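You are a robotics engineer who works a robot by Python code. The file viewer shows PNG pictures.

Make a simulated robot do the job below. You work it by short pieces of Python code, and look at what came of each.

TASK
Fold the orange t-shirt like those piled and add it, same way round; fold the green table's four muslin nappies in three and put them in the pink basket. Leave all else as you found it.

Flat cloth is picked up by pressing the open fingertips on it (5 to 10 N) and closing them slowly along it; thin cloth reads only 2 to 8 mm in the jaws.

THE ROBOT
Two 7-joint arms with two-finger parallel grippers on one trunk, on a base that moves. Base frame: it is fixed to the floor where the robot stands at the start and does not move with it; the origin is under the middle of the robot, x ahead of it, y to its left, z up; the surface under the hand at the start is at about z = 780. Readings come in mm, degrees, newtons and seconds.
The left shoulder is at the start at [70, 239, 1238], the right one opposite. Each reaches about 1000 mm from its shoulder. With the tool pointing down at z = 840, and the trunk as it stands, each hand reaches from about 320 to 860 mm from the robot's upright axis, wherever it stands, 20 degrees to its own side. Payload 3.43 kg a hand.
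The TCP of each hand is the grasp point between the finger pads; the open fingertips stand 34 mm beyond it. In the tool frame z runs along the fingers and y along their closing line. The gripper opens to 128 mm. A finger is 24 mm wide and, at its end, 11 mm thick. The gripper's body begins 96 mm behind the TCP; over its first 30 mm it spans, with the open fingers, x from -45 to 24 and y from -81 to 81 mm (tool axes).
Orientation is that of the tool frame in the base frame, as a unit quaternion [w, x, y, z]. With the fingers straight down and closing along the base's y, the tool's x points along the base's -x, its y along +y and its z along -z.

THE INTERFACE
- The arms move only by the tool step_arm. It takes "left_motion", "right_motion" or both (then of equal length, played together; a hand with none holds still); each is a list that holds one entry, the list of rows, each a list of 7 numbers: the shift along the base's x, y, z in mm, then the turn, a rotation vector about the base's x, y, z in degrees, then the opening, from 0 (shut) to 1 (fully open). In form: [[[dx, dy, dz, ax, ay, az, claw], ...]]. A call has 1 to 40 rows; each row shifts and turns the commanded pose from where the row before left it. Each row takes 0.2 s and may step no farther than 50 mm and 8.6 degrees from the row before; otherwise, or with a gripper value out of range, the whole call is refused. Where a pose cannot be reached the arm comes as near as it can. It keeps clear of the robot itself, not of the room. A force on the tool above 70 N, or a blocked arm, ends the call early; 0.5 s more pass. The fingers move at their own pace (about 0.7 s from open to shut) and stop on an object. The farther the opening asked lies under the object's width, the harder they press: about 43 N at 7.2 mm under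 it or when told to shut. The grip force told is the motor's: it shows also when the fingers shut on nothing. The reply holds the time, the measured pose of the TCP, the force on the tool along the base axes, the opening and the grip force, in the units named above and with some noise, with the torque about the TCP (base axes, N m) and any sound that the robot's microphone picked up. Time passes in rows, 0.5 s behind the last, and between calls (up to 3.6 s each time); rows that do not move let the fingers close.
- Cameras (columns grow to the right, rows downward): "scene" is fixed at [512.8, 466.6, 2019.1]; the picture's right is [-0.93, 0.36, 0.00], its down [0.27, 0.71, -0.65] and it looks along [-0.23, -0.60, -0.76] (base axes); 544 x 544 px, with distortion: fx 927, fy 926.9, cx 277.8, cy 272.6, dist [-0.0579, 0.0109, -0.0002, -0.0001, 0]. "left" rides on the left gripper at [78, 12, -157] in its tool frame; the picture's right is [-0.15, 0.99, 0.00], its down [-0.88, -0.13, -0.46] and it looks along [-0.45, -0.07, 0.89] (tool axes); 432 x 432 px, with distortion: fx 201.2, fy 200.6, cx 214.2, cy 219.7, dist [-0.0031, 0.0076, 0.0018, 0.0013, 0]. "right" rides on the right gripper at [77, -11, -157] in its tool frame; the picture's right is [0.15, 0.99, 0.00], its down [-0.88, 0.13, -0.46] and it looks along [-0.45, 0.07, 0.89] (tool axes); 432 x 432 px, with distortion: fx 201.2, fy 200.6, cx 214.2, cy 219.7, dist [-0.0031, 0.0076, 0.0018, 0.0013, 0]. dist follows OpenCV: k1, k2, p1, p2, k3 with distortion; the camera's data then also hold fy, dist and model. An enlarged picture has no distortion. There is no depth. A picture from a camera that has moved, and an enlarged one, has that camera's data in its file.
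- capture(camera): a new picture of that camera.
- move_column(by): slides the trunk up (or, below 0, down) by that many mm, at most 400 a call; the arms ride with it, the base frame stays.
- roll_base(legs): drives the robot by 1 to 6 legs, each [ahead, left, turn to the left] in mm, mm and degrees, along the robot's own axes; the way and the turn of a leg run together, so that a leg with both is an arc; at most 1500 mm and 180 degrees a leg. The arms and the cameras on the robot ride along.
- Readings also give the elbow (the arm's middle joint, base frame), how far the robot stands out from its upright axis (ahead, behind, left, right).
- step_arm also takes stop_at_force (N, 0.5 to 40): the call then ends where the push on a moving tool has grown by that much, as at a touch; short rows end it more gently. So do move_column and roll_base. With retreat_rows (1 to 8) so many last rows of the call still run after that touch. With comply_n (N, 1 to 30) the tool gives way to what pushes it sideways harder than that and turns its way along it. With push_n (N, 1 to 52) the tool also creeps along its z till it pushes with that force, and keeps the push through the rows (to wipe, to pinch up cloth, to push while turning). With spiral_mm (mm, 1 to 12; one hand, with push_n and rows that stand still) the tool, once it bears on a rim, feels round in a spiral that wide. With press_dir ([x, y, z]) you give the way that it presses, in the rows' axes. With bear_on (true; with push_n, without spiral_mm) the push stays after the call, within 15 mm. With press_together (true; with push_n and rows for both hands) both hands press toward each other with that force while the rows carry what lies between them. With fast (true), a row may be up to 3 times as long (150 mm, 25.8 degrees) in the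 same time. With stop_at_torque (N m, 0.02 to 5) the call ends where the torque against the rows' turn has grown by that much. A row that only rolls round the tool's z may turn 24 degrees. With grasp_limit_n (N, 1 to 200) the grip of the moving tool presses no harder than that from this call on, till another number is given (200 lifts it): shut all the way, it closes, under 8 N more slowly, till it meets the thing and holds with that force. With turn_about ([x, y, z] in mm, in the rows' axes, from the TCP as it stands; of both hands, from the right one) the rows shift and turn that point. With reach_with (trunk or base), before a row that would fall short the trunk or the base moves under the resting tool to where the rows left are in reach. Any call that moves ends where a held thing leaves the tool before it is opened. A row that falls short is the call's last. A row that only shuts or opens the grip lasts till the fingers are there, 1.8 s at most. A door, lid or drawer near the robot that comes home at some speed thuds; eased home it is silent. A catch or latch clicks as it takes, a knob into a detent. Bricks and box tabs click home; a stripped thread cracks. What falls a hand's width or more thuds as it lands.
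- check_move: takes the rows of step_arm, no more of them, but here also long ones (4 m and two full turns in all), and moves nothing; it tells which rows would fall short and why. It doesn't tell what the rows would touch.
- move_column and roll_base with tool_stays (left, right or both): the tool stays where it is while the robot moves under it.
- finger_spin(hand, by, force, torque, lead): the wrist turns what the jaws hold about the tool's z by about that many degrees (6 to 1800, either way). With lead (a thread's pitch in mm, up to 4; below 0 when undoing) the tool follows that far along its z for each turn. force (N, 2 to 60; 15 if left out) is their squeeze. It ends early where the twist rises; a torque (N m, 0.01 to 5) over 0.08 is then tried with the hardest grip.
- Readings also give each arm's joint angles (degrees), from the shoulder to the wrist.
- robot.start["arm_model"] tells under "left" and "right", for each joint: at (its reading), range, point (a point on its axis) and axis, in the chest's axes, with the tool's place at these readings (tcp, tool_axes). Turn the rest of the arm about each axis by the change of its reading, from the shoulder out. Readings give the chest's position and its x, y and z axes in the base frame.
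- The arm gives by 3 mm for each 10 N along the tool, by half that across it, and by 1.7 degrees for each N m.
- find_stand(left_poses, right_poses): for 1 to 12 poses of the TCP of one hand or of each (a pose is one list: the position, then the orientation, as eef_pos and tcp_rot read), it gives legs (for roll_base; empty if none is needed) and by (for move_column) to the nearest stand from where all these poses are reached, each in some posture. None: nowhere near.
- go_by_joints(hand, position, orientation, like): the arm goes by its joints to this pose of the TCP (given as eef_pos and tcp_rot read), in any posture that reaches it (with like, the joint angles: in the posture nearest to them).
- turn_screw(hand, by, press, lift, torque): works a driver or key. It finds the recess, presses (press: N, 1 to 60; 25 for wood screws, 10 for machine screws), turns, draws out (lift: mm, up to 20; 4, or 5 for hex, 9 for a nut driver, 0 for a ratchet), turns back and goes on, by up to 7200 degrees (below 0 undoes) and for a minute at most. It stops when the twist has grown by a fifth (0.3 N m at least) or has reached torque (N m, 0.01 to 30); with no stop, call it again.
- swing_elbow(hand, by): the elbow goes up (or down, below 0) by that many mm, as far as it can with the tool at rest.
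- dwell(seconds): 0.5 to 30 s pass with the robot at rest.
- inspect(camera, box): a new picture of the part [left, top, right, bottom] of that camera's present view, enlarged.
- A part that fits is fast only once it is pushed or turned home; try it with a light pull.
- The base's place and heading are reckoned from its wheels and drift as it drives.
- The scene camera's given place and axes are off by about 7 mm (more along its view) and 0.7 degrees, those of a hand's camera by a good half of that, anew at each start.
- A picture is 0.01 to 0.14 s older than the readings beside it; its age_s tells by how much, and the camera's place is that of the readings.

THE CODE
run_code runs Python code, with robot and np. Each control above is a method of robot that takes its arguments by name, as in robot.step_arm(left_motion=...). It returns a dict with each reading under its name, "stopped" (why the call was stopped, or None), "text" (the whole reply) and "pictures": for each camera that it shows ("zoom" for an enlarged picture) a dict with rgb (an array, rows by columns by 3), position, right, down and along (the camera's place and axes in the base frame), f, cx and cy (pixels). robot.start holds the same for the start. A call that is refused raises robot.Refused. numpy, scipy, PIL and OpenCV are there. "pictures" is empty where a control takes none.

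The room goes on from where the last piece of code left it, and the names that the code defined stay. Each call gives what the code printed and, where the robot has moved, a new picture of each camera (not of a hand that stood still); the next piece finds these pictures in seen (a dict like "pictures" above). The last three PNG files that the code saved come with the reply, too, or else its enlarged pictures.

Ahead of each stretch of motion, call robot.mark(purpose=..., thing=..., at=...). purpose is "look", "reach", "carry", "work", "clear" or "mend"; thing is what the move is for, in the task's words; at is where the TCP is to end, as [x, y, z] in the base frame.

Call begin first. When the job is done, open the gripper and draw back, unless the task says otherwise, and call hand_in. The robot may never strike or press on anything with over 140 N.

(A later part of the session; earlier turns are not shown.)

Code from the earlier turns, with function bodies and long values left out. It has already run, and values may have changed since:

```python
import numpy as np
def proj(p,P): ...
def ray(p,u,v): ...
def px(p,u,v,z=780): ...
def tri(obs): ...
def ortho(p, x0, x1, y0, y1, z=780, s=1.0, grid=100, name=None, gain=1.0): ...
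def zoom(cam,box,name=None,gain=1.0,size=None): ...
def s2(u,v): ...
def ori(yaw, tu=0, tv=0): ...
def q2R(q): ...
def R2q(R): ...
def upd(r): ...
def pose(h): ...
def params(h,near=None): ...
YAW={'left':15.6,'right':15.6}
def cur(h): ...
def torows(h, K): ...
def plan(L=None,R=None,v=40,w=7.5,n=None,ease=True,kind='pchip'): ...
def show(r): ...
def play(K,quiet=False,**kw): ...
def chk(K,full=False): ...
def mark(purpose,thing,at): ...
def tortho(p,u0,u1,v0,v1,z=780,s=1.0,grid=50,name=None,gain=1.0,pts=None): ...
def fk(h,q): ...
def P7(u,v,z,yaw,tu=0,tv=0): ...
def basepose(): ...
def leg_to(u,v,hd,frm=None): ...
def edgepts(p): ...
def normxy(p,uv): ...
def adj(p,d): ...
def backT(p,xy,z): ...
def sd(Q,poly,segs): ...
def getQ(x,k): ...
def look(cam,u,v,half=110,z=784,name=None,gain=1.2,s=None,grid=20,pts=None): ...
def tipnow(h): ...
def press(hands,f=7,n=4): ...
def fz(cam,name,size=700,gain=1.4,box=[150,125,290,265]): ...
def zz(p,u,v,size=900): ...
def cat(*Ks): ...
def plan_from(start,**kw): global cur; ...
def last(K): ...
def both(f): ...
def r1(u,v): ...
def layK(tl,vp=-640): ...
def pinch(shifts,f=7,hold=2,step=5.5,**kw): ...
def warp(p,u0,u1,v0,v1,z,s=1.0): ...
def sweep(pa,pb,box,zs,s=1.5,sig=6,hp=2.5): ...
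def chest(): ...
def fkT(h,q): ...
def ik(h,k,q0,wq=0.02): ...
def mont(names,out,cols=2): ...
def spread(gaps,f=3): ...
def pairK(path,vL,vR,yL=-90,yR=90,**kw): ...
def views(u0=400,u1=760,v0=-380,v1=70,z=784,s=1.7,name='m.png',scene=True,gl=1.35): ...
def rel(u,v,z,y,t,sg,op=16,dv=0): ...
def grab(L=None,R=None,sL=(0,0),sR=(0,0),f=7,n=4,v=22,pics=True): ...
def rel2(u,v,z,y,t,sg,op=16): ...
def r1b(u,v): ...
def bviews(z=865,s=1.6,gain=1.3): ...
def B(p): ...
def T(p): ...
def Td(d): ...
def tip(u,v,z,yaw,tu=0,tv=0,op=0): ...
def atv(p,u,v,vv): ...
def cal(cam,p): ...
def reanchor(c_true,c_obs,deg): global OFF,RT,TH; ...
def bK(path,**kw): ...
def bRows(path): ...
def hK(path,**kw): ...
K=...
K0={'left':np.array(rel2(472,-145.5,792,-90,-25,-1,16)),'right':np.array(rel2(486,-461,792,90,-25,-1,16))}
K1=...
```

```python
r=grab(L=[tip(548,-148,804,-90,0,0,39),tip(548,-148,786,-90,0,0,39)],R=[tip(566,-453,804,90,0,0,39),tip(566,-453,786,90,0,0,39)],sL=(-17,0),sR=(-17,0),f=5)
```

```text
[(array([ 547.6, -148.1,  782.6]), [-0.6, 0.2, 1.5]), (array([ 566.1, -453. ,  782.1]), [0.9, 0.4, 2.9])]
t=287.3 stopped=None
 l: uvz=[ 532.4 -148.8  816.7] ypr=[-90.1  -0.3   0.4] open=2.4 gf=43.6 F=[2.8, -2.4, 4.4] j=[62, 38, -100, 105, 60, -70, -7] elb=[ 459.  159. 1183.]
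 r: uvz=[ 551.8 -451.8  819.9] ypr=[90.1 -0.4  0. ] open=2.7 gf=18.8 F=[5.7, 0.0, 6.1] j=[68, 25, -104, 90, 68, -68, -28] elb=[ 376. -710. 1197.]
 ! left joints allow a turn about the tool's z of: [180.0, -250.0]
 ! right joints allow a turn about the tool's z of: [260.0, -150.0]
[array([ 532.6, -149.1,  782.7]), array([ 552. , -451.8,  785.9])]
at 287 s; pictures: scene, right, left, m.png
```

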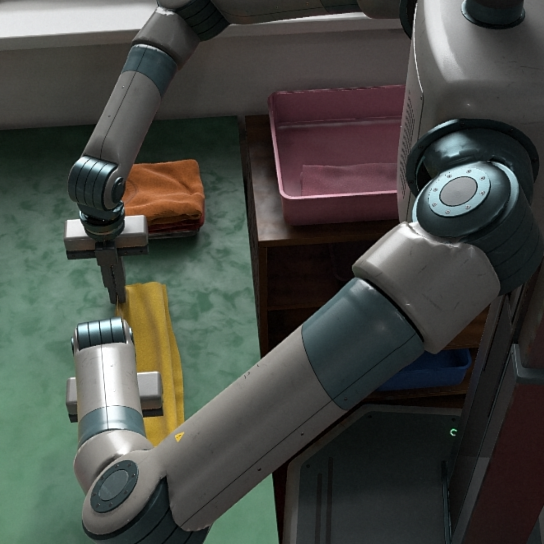

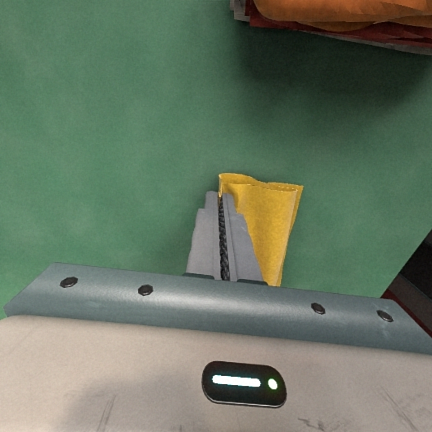

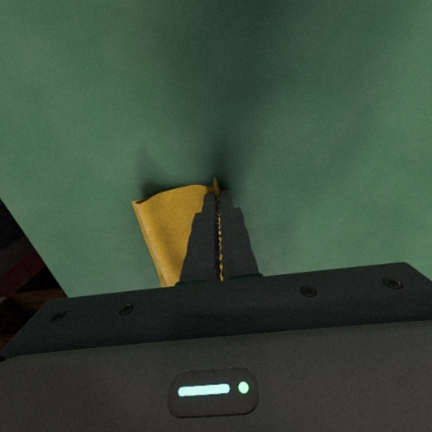

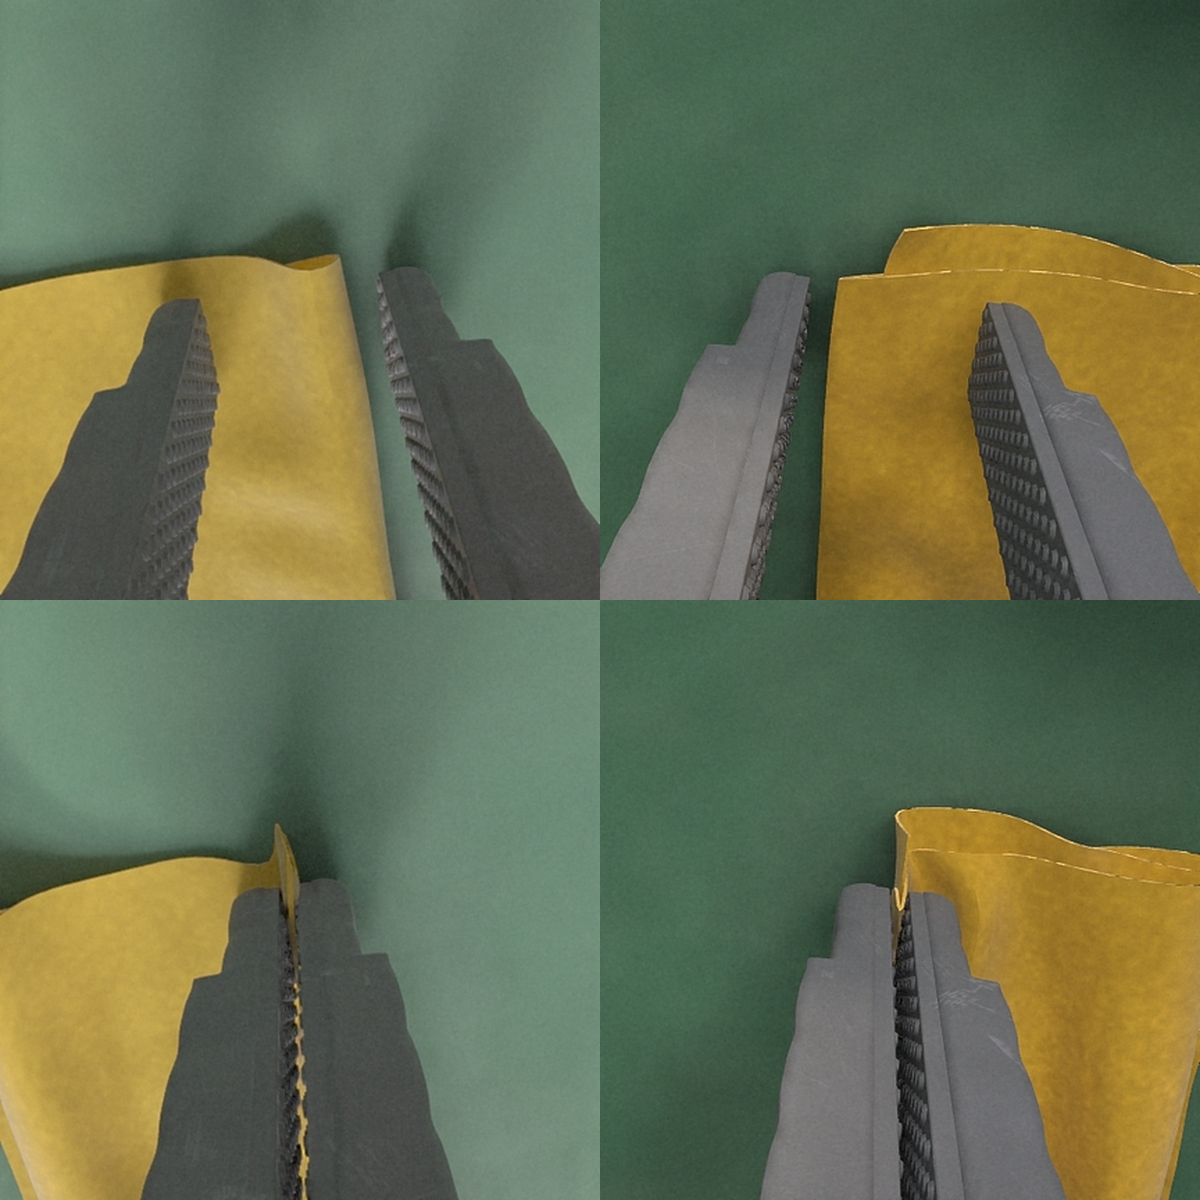

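```python
mark('carry','yellow nappy',tip(465,-333,1000,0,0)[:3])
K=plan(L=[tip(522,-150,808,-90),tip(492,-155,858,-91),tip(482,-168,925,-95),tip(490,-182,1000,-99.4)],R=[tip(540,-454,811,90),tip(507,-460,861,89),tip(468,-473,928,85),tip(440,-484,1000,80.6)],v=30)
chk(K); r=play(K)
zoom('left',[150,130,290,250],'a.png',1.5,700); zoom('right',[150,130,290,250],'b.png',1.0,700); zoom('scene',[80,150,300,400],'c.png',1.1,700)
mont(['a.png','b.png','c.png'],'m.png')
b0=basepose(); 
for s in np.linspace(0,1,7):
    b=b0+(np.array([-35,-185,-90])-b0)*s; a=np.radians(b[2]-b0[2]); M=np.array([[np.cos(a),-np.sin(a)],[np.sin(a),np.cos(a)]])
    print(b.round(),[(b[:2]+M@(T(r[h+'_elbow'])[:2]-b0[:2])).round() for h in ('left','right')])
```

```text
check 10 rows: every row is in reach
t=289.9 stopped=None
 l: uvz=[ 487.6 -182.1 1032.9] ypr=[-99.    0.5  -0.3] open=2.4 gf=43.1 F=[-1.3, -2.4, 0.3] j=[80, 39, -92, 126, 79, -88, -2] elb=[ 495.  155. 1290.]
 r: uvz=[ 437.2 -484.6 1032.1] ypr=[80.4  0.3 -0.2] open=2.7 gf=18.8 F=[2.3, 2.6, -0.2] j=[84, 40, -97, 127, 80, -84, -2] elb=[ 335. -806. 1311.]
 ! left joints allow a turn about the tool's z of: [170.0, -180.0]
 ! right joints allow a turn about the tool's z of: [180.0, -170.0]
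[   1. -256.   -9.] [array([495., 155.]), array([ 335., -806.])]
[  -5. -244.  -23.] [array([571.,  41.]), array([ 192., -856.])]
[ -11. -232.  -36.] [array([616., -89.]), array([  38., -873.])]
[ -17. -220.  -50.] [array([ 626., -226.]), array([-118., -855.])]
[ -23. -209.  -63.] [array([ 601., -364.]), array([-269., -802.])]
[ -29. -197.  -77.] [array([ 542., -493.]), array([-406., -717.])]
[ -35. -185.  -90.] [array([ 451., -605.]), array([-523., -604.])]
at 291 s; pictures: scene, right, left, m.png
```

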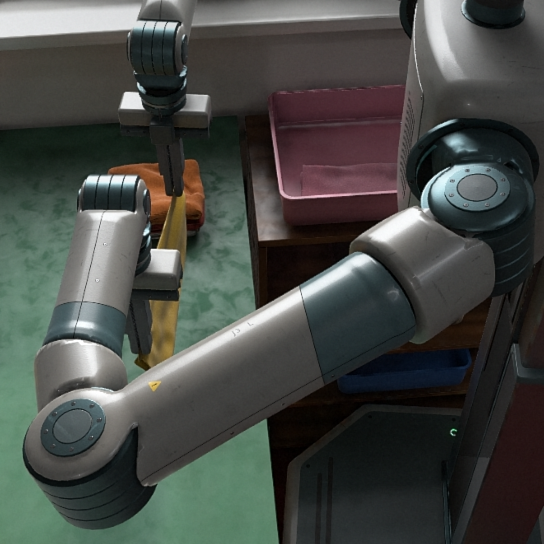

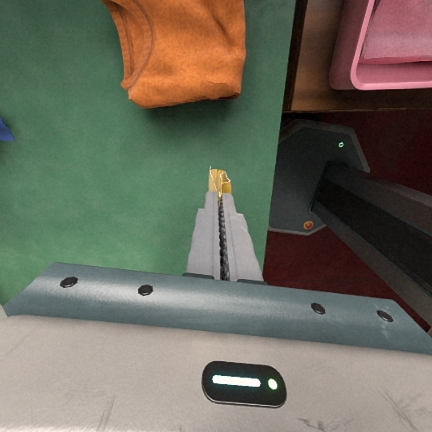

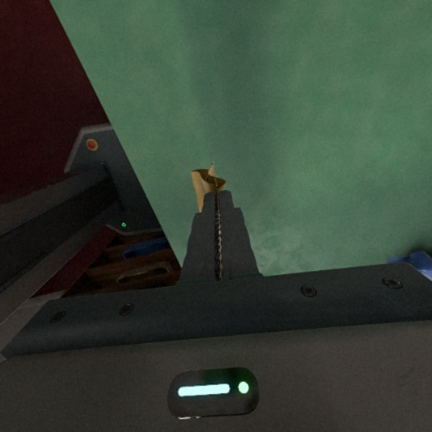

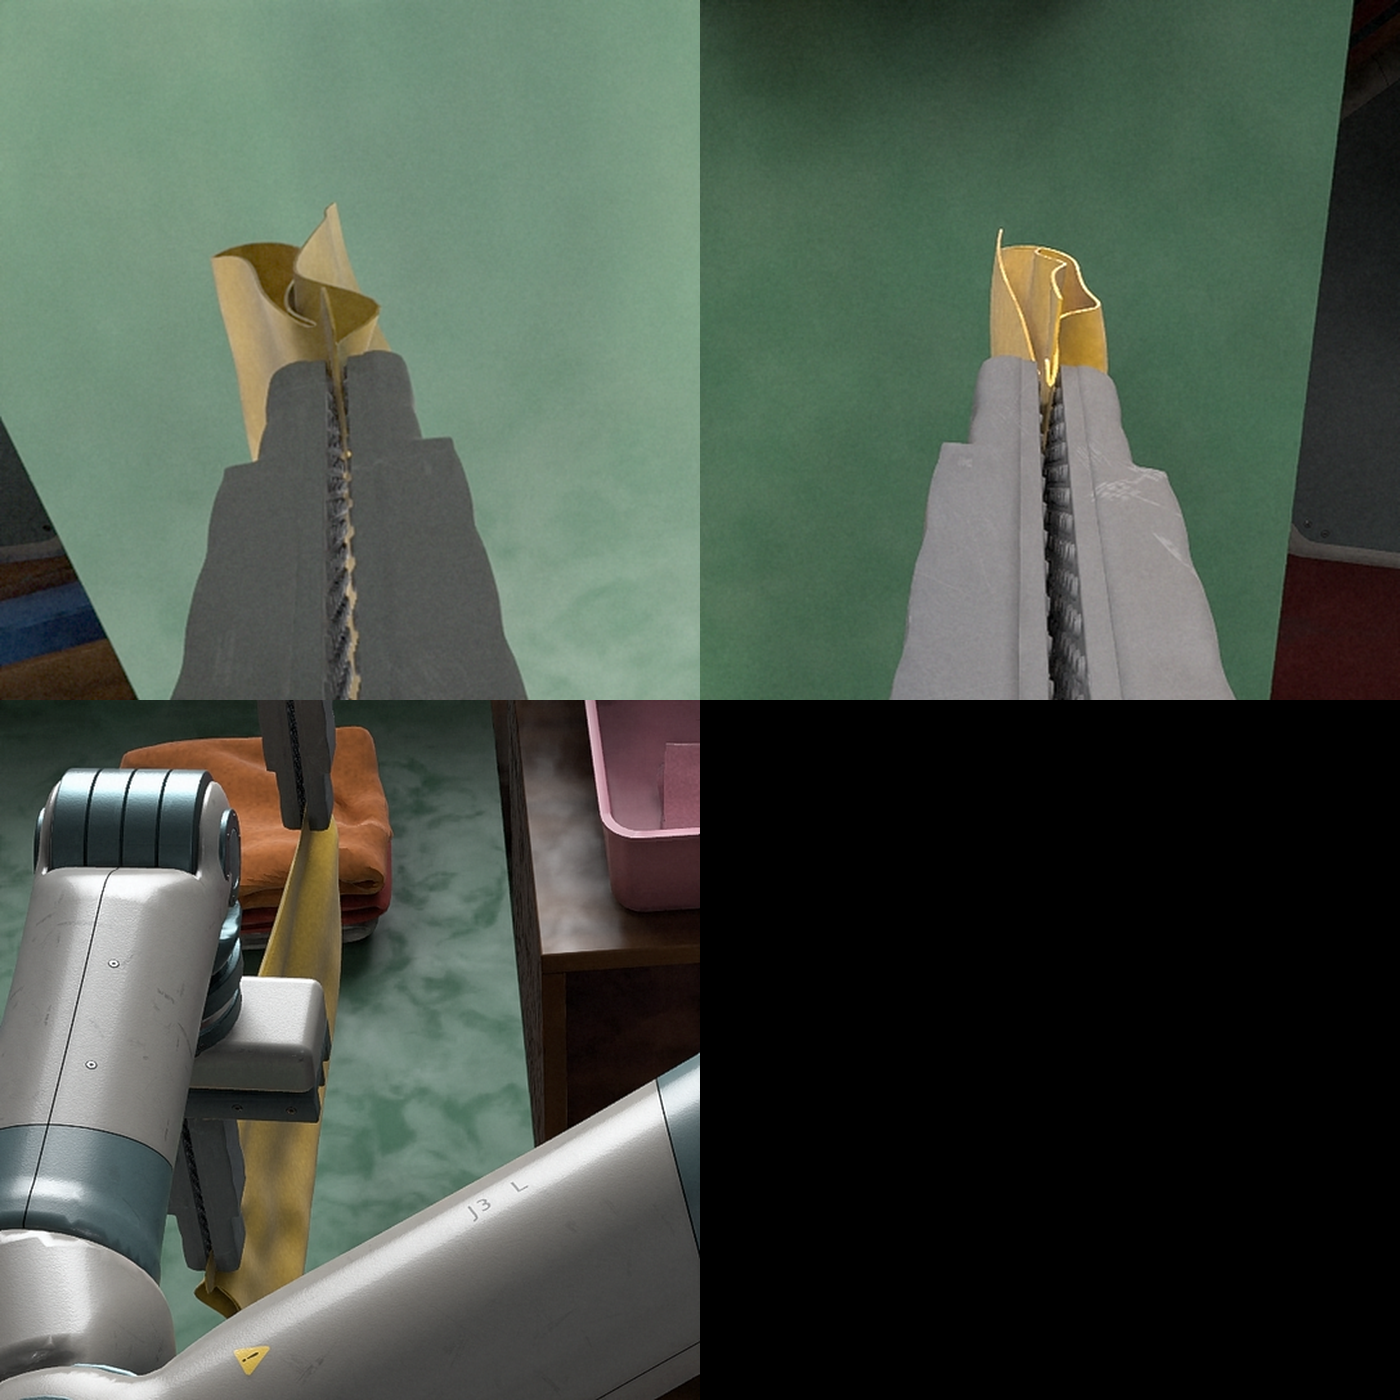

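```python
mark('carry','yellow nappy',tip(0,-655,1000,-90,0)[:3])
l1=leg_to(-14,-190,-22); l2=leg_to(-25,-185,-92.5,frm=(-14,-190,-22)); print(l1,l2)
b0=basepose()
r=upd(robot.roll_base(legs=[l1,l2])); d=basepose()[2]-b0[2]
for h in YAW: YAW[h]+=d
show(r); print(basepose())
bviews(865)
```

```text
[-32.67256742903095, 59.43970709863746, -12.6] [-10.826060098525483, -6.978536393416859, -70.5]
t=295.3 stopped=None
 l: uvz=[  68.  -663.4 1033.2] ypr=[-186.8   -0.3   -0.5] open=2.4 gf=43.3 F=[-1.7, 1.2, 0.8] j=[80, 39, -92, 126, 79, -88, -2] elb=[ 406. -657. 1290.]
 r: uvz=[-237.  -623.8 1031.4] ypr=[-7.4 -0.1 -0.4] open=2.7 gf=18.7 F=[2.3, -1.8, 0.4] j=[84, 40, -97, 127, 80, -84, -2] elb=[-561. -535. 1311.]
[ -23.97428639 -182.76570809  -96.9       ]
at 295 s; pictures: scene, right, left, m.png
```

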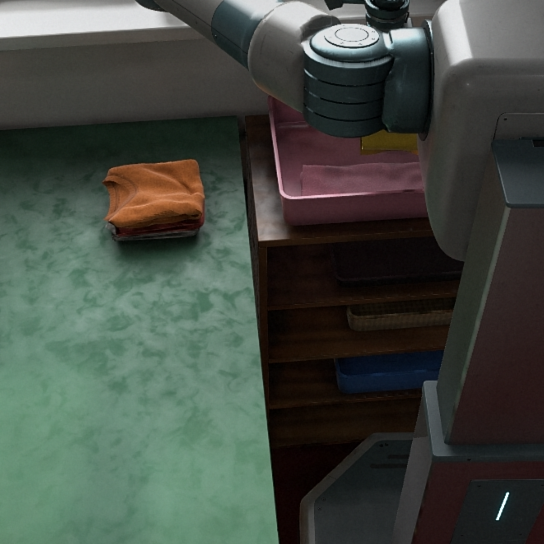

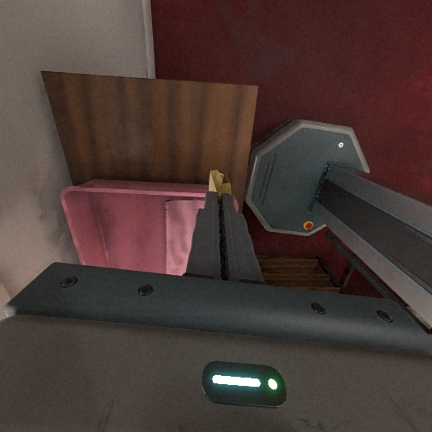

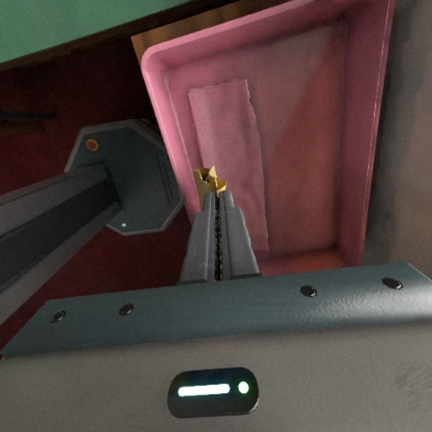

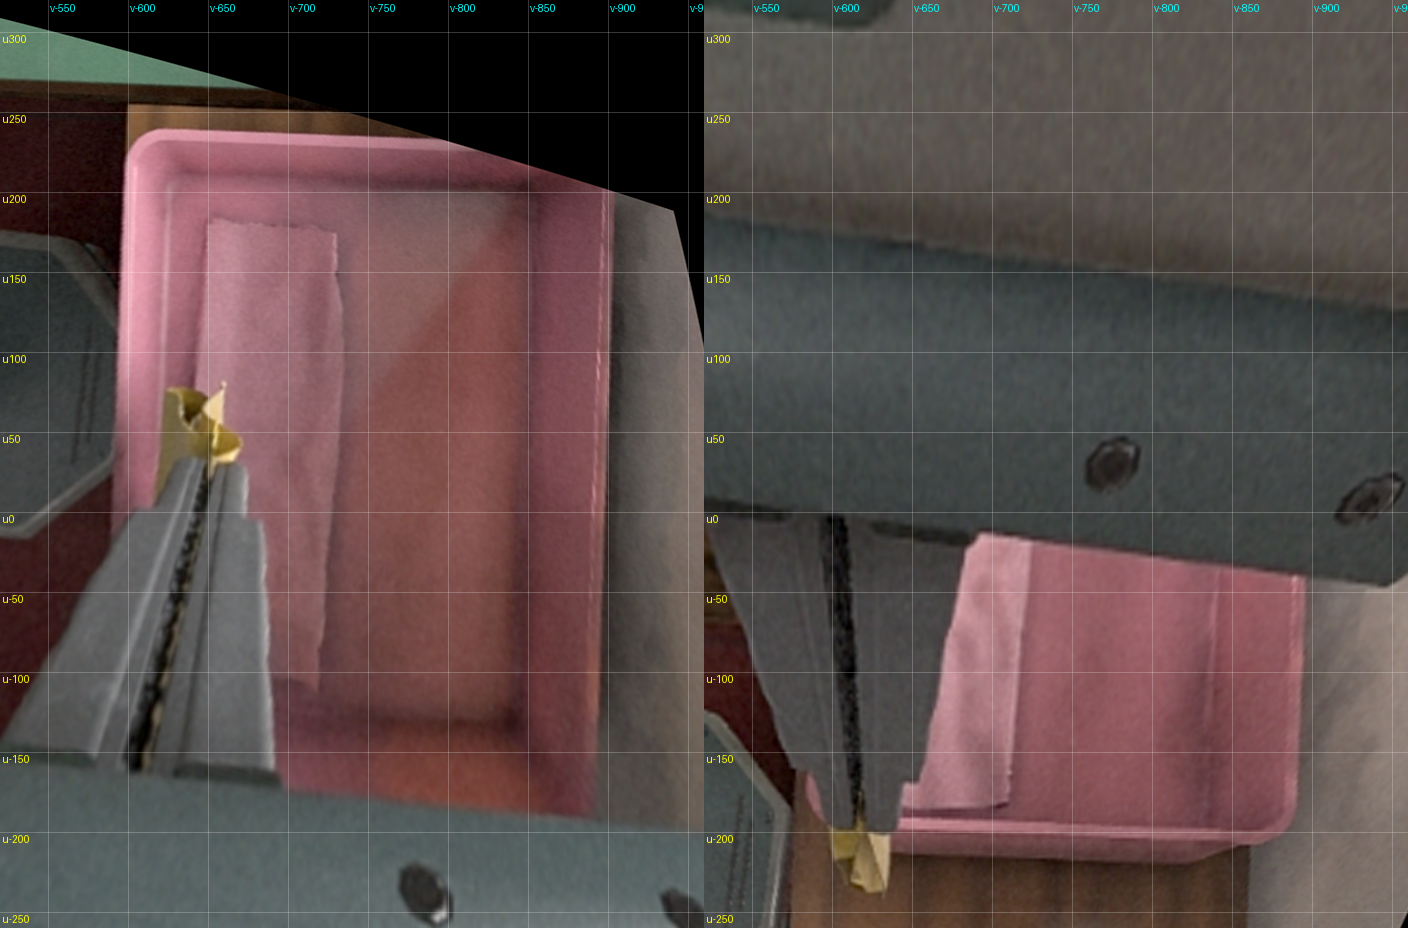

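```python
reanchor((35,-738),(15,-744),-2.4); print(basepose(),tipnow('left'),tipnow('right'),cur('left')[3],cur('right')[3])
bviews(787)
```

```text
[ -27.44215219 -178.89007964  -94.5       ] [  84.75232429 -654.90978407  999.2017013 ] [-221.76762435 -628.24668913  997.40068051] -184.43227570168864 -5.01680325085862
at 295 s; pictures: m.png
```

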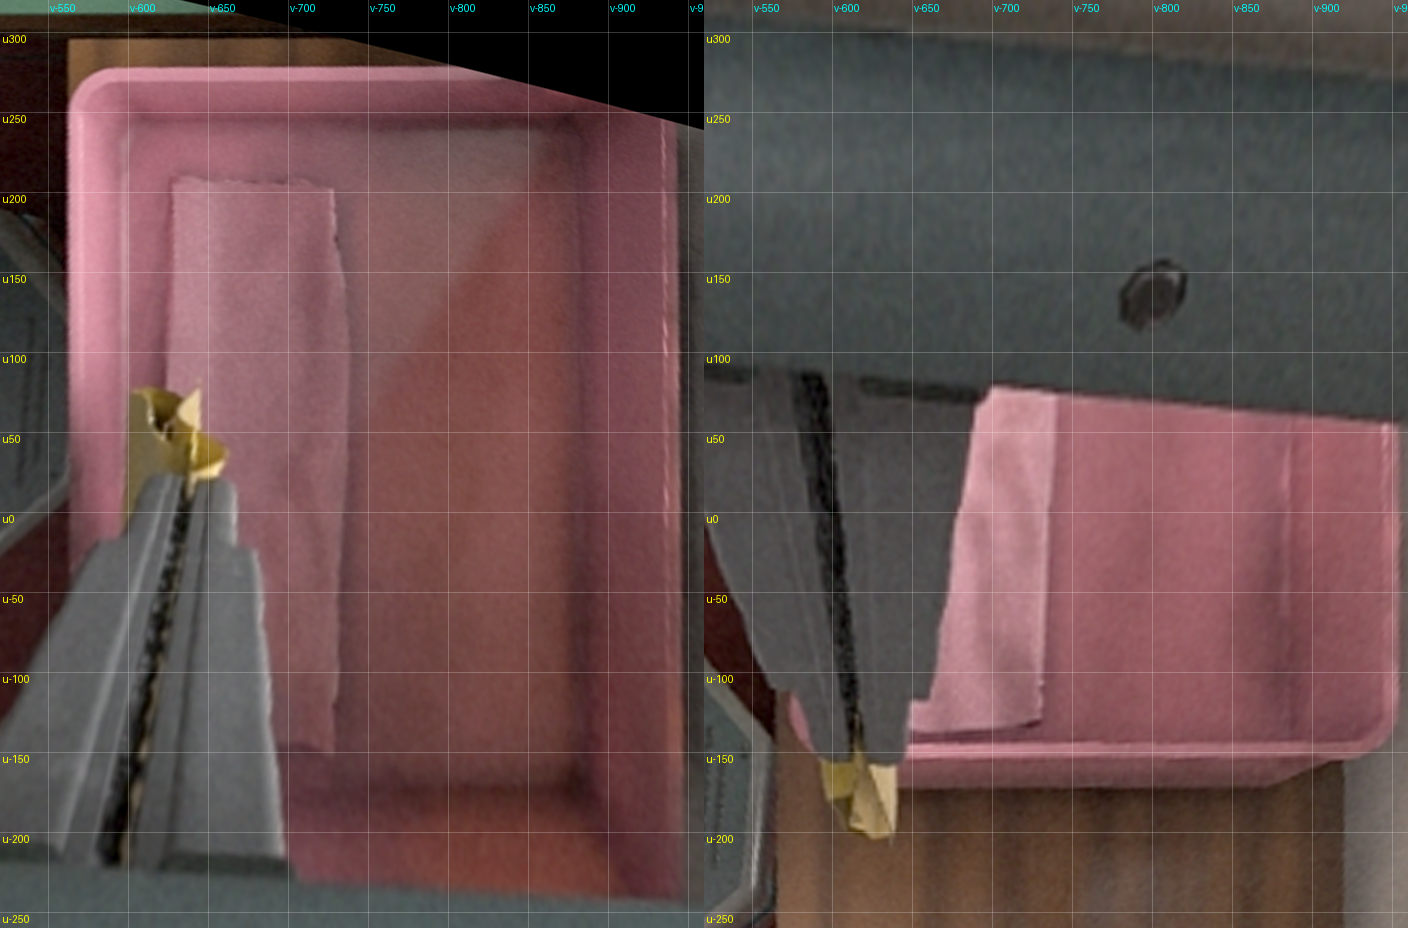

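```python
zs=zoom('scene',[0,0,280,160],'a.png',1.2,1000); zr=zoom('right',[0,200,130,330],'b.png',1.2,600); zl=zoom('left',[330,200,432,330],'c.png',1.6,600)
mont(['b.png','c.png'],'m.png')
print(T(cal('right',zr)['position']),T(cal('left',zl)['position']),T(cal('scene',zs)['position']), zs['rgb'].shape, zr['rgb'].shape)
```

```text
[-298.54440261 -636.41408383 1187.22125569] [ 157.82177049 -672.59188473 1188.52087496] [ 369.53527222  588.15183338 2020.05172721] (544, 544, 3) (432, 432, 3)
at 295 s; pictures: a.png, m.png
```

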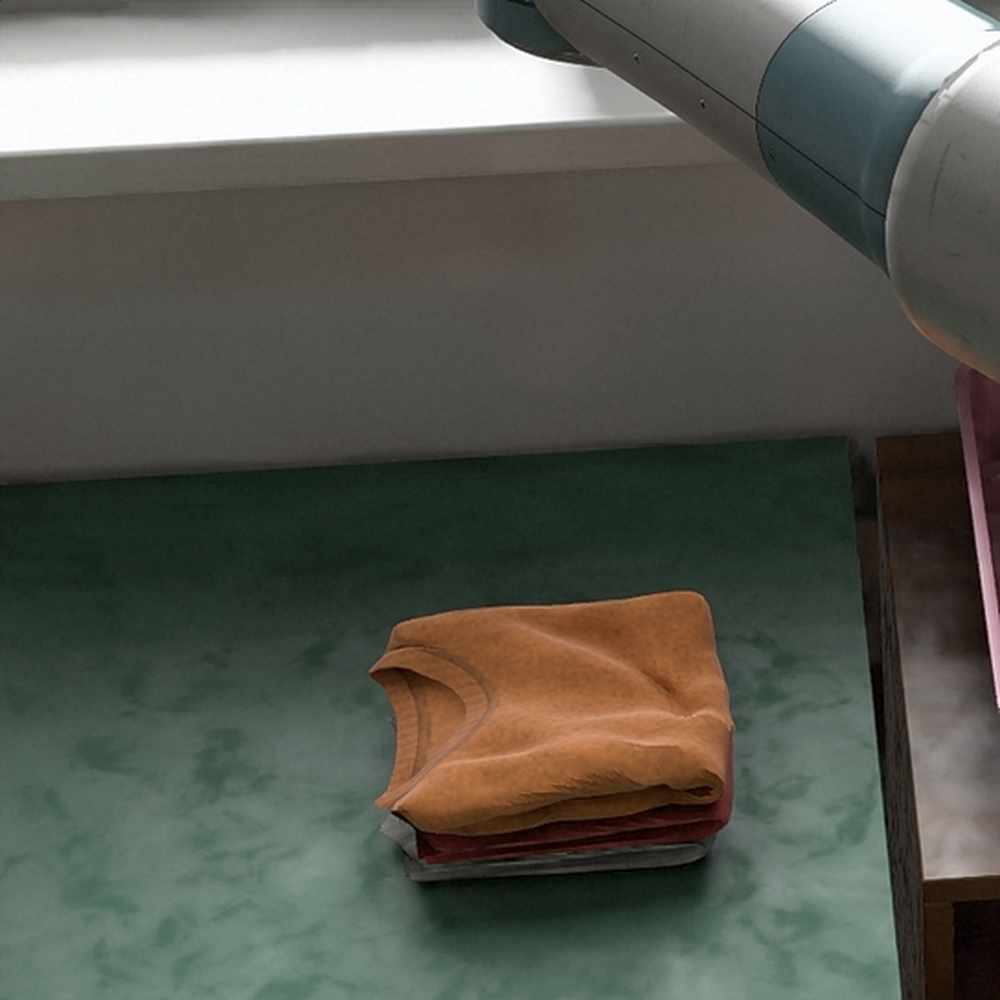

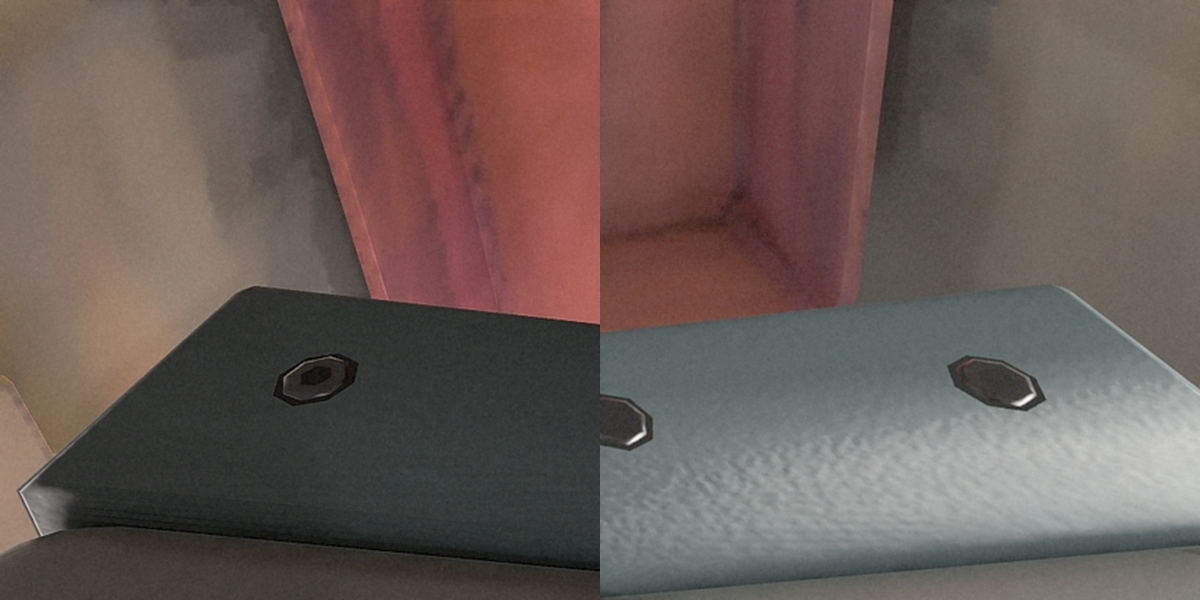

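```python
ps=cal('scene',zs); pr=cal('right',zr)
o1=T(ps['position']); o2=T(pr['position'])
def rayT(p,x,y,size): return Td(ray(*zz(p,x,y,size)))
for nm,(x,y) in (('lower',(400,180)),('upper',(400,133))):
    d1=rayT(ps,x,y,1000)
    for xy in ((10,380),(50,450)):
        d2=rayT(pr,*xy,600)
        A=np.array([[d1[1],-d2[1]],[d1[2],-d2[2]]]); t=np.linalg.solve(A,(o2-o1)[1:])
        print(nm,(o1+t[0]*d1).round(),(o2+t[1]*d2).round())
for v in (-850,-880,-900,-925):
    print(v,[ (o1+rayT(ps,400,y,1000)*(v-o1[1])/rayT(ps,400,y,1000)[1]).round() for y in (180,133,40,462)])
```

```text
lower [ 538. -843. 1034.] [-135. -843. 1034.]
lower [ 538. -844. 1034.] [-113. -844. 1034.]
upper [ 490. -453. 1323.] [-443. -453. 1323.]
upper [ 489. -452. 1323.] [-463. -452. 1323.]
-850 [array([ 539., -850., 1029.]), array([ 535., -850., 1057.]), array([ 528., -850., 1110.]), array([ 563., -850.,  846.])]
-880 [array([ 543., -880., 1009.]), array([ 539., -880., 1037.]), array([ 532., -880., 1092.]), array([ 568., -880.,  822.])]
-900 [array([ 545., -900.,  995.]), array([ 541., -900., 1024.]), array([ 534., -900., 1079.]), array([ 570., -900.,  805.])]
-925 [array([ 548., -925.,  978.]), array([ 544., -925., 1007.]), array([ 537., -925., 1063.]), array([ 574., -925.,  785.])]
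at 295 s; pictures: none, as the robot has not moved
```

```python
uL_,uR_=35+153,35-153
mark('carry','yellow nappy',tip(35,-768,800,-90,0,28)[:3])
K1=bK([(-735,985,12,0),(-808,938,28,0),(-840,897,38,0)],v=32)
K2=plan_from(last(K1),L=[tip(uL_,v,z,-180,0,t,0) for v,z,t in ((-842,876,38),(-822,850,36),(-795,823,32),(-768,801,28))],R=[tip(uR_,v,z,0,0,t,0) for v,z,t in ((-842,876,38),(-822,850,36),(-795,823,32),(-768,801,28))],v=18)
chk(cat(K1,K2))
r=play(K1)
zoom('left',[130,120,330,280],'a.png',1.5,700); zoom('right',[100,120,300,280],'b.png',1.1,700); zoom('scene',[260,60,440,240],'c.png',1.2,700)
mont(['a.png','b.png','c.png'],'m.png')
```

```text
check 18 rows: every row is in reach
t=298.0 stopped=None
 l: uvz=[ 189.4 -818.8  923.4] ypr=[-179.8   -0.    38.1] open=2.4 gf=42.8 F=[-2.7, -0.4, 2.5] j=[64, 50, -97, 116, 22, -69, -1] elb=[ 491. -561. 1218.]
 r: uvz=[-116.3 -818.9  923.8] ypr=[ 0.1  0.1 38. ] open=2.7 gf=18.2 F=[-1.6, -0.8, 1.1] j=[72, 22, -106, 104, 28, -73, 6] elb=[-430. -604. 1220.]
 ! left joints allow a turn about the tool's z of: [210.0, -270.0]
 ! right joints allow a turn about the tool's z of: [240.0, -210.0]
at 299 s; pictures: scene, right, left, m.png
```

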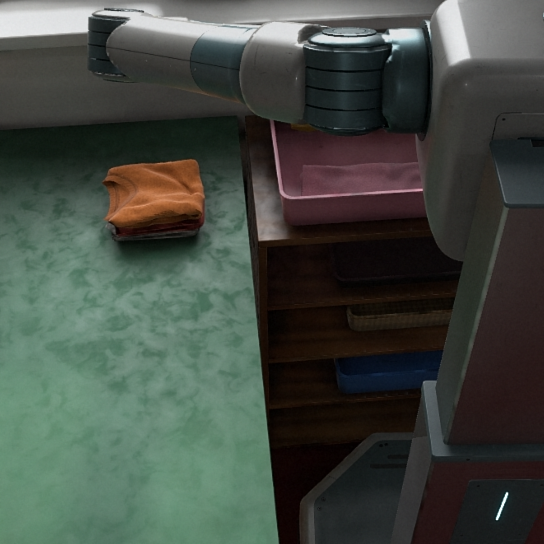

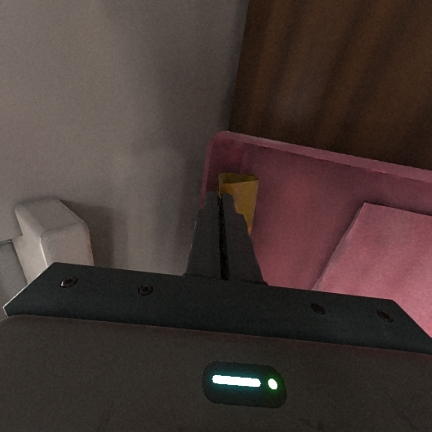

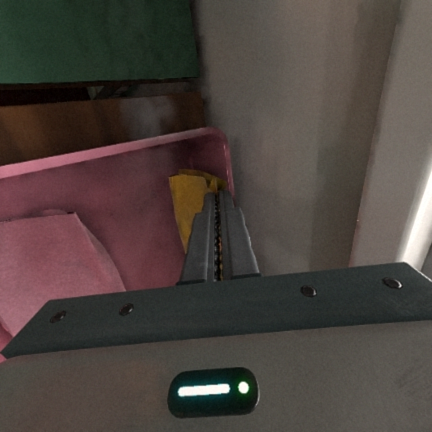

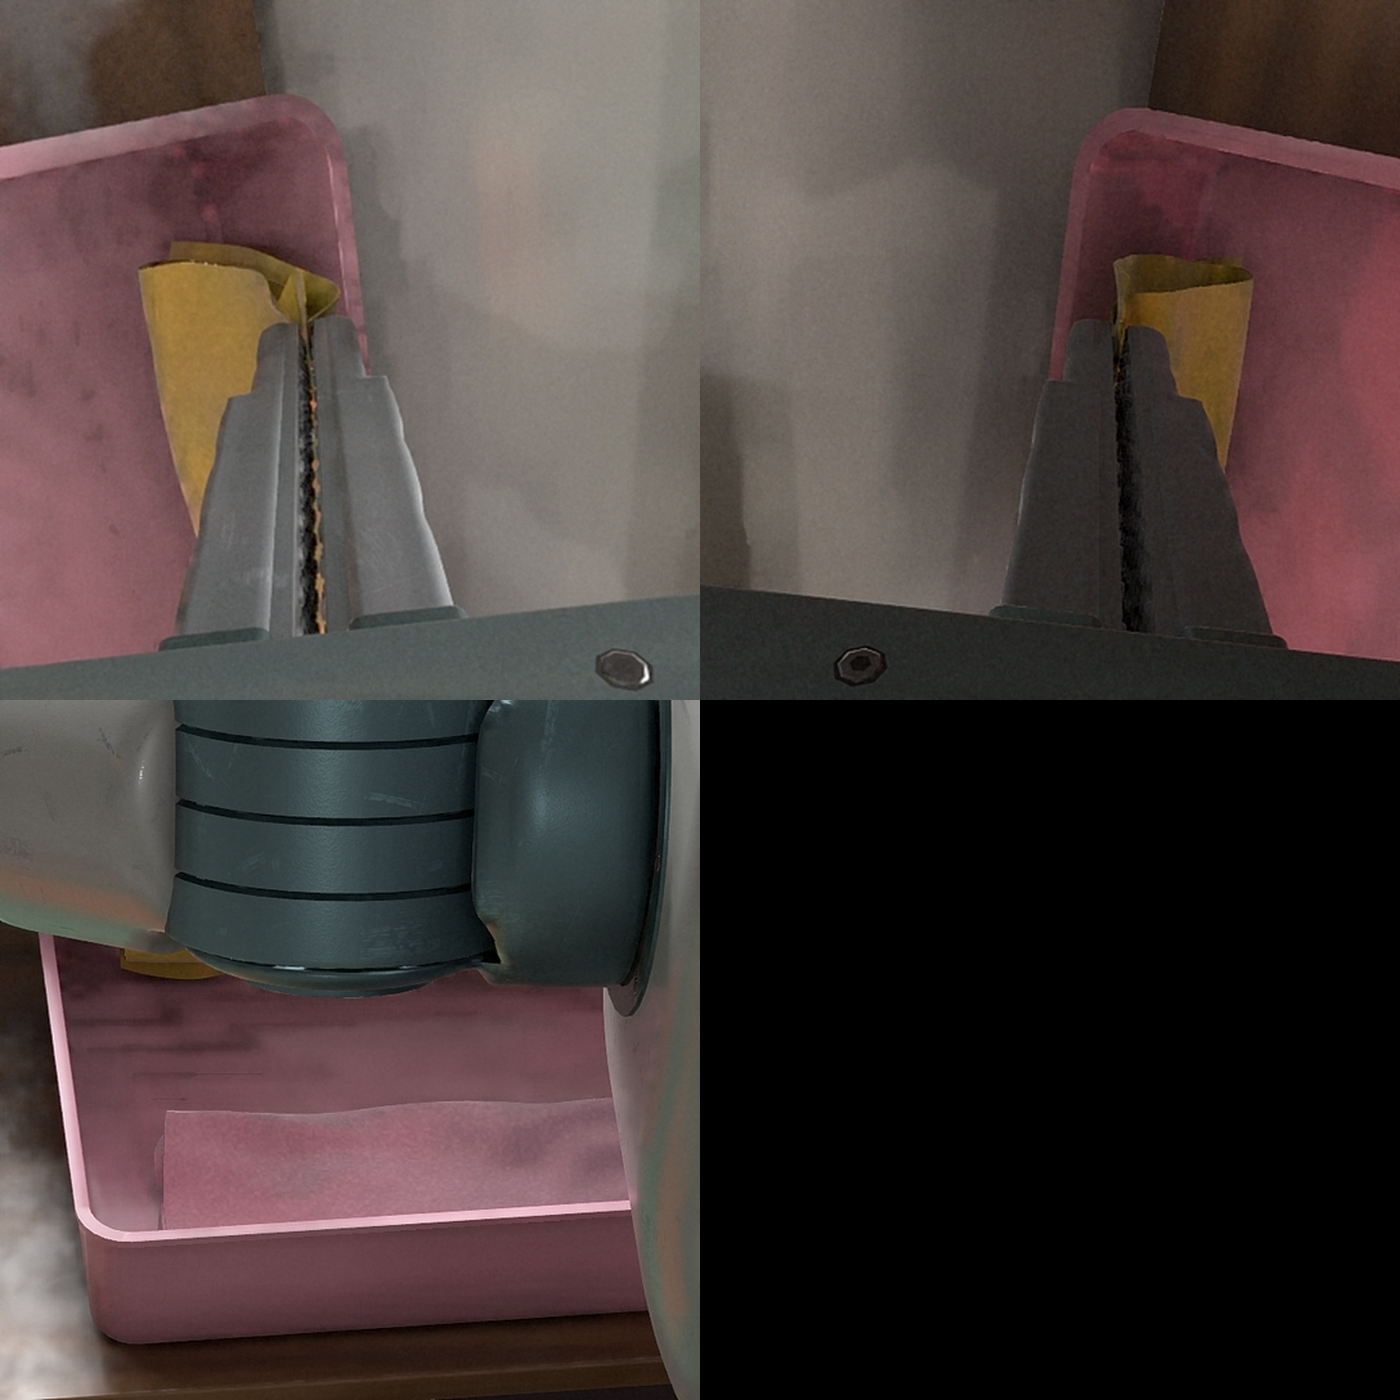

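```python
def atu(p,x,y,uu):
    d=Td(ray(p,x,y)); o=T(p['position']); return o+d*(uu-o[0])/d[0]
zl=cal('left',zoom('left',[130,120,330,280])); zr=cal('right',zoom('right',[100,120,300,280]))
for nm,p,xy,uu in (('L nose',zl,(140,266),205),('L free',zl,(173,242),205),('R nose',zr,(552,272),-130),('R free',zr,(541,257),-133)):
    print(nm,atu(*zz(p,*xy,700),uu).round(), T(px(*zz(p,*xy,700),800)).round())
pl=cal('left',seen['left']); o2=T(pl['position']); print(o2)
d1=rayT(ps,400,180,1000)
for xy in ((400,10),(352,262)):
    d2=Td(ray(pl,*xy)); A=np.array([[d1[1],-d2[1]],[d1[2],-d2[2]]]); t=np.linalg.solve(A,(o2-o1)[1:]); print((o2+t[1]*d2).round())
```

```text
L nose [ 205. -833.  809.] [ 203. -837.  800.]
L free [ 205. -859.  787.] [ 208. -853.  800.]
R nose [-130. -841.  811.] [-127. -846.  800.]
R free [-133. -849.  807.] [-131. -852.  800.]
[ 263.64629008 -731.0743594  1051.67308177]
[ 296. -890. 1002.]
[ 146. -882. 1007.]
at 299 s; pictures: 602_zoom.png, 603_zoom.png
```

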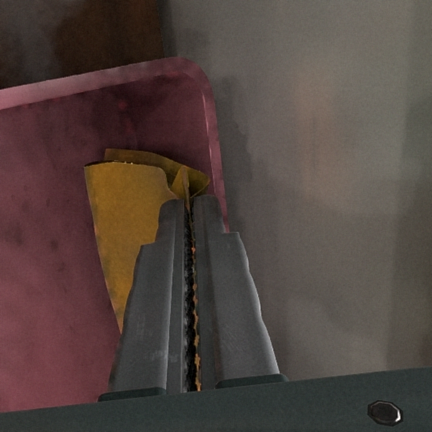

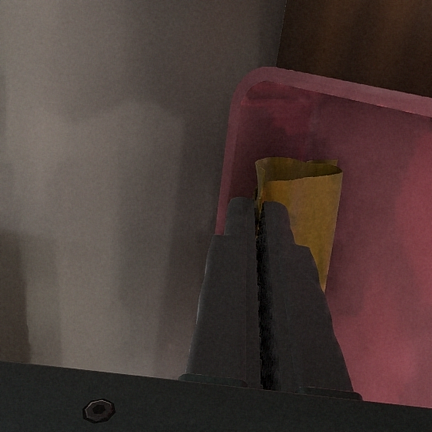

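```python
K2=bK([(-857,888,37,0),(-855,876,37,0),(-837,865,35,0),(-812,843,33,0),(-788,820,30,0),(-768,801,28,0)],v=16)
r=play(K2)
bviews(792)
```

```text
t=301.3 stopped=None
 l: uvz=[ 187.2 -751.8  831.3] ypr=[-180.     0.3   28.2] open=2.4 gf=42.4 F=[-2.2, -0.4, 2.2] j=[58, 48, -100, 113, 24, -66, 1] elb=[ 483. -550. 1182.]
 r: uvz=[-119.  -752.4  831.1] ypr=[ 0.1 -0.5 28.4] open=2.7 gf=18.3 F=[-1.0, -1.1, 1.6] j=[65, 22, -109, 102, 29, -70, 6] elb=[-429. -585. 1172.]
 ! left joints allow a turn about the tool's z of: [210.0, -270.0]
 ! right joints allow a turn about the tool's z of: [240.0, -210.0]
at 301 s; pictures: scene, right, left, m.png
```

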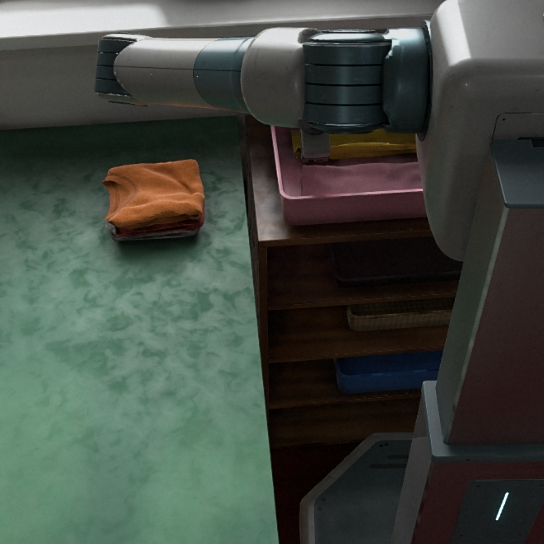

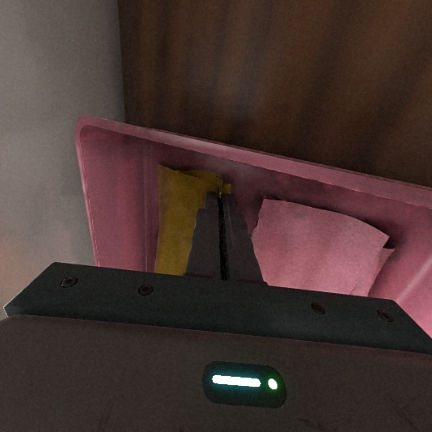

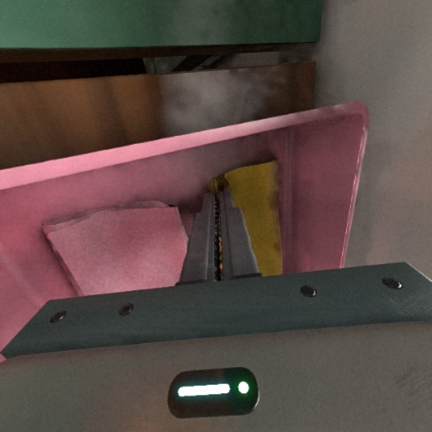

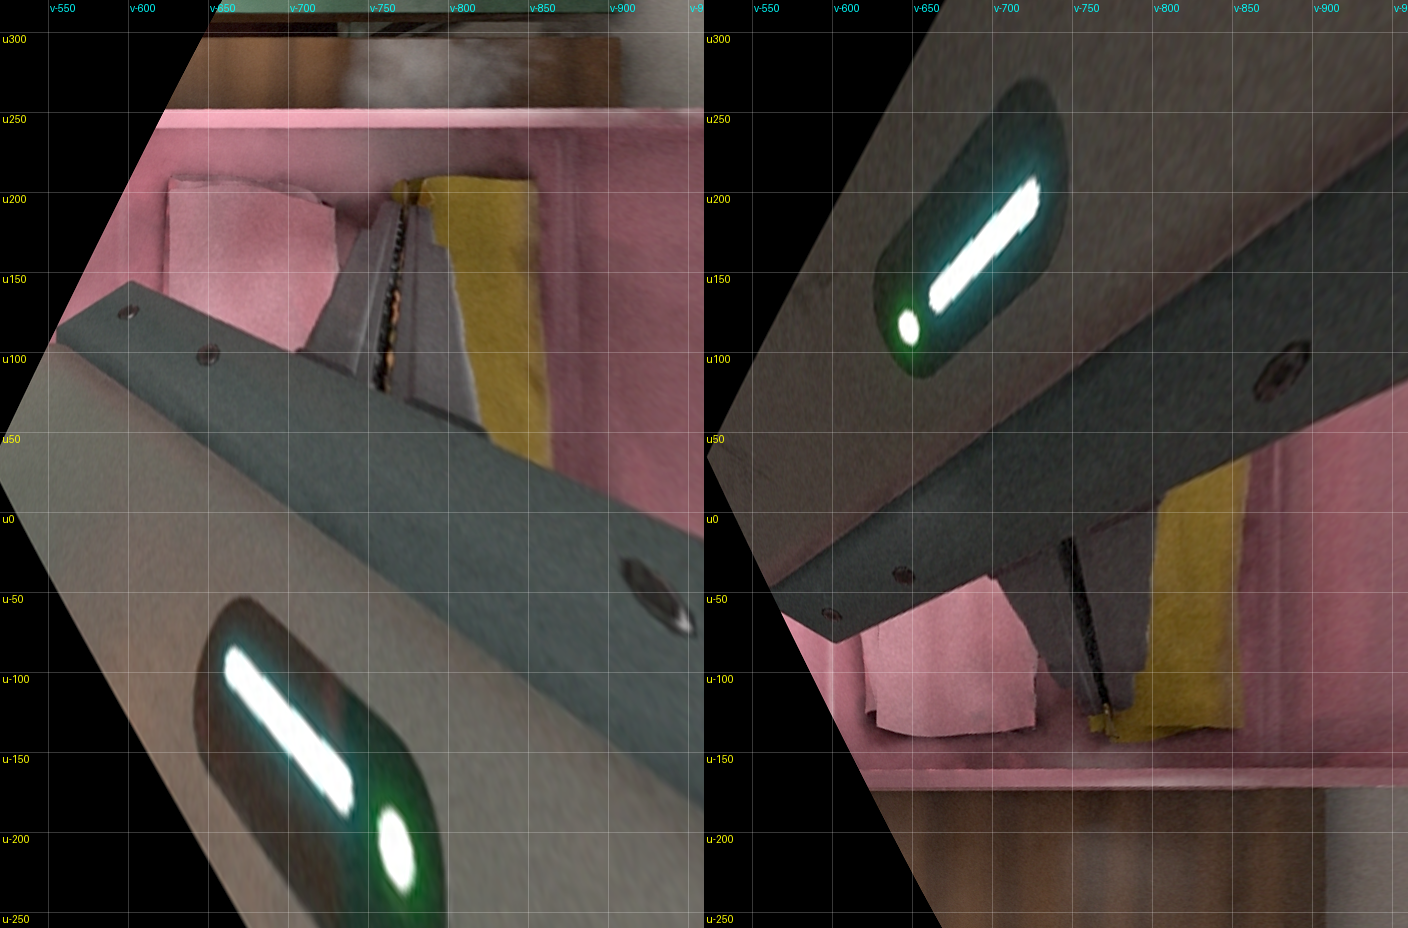

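```python
zoom('left',[190,140,300,250],'a.png',1.7,700); zoom('right',[140,140,250,250],'b.png',1.7,700); zoom('scene',[280,100,420,200],'c.png',1.4,700)
mont(['a.png','b.png','c.png'],'m.png')
```

```text
at 301 s; pictures: m.png
```

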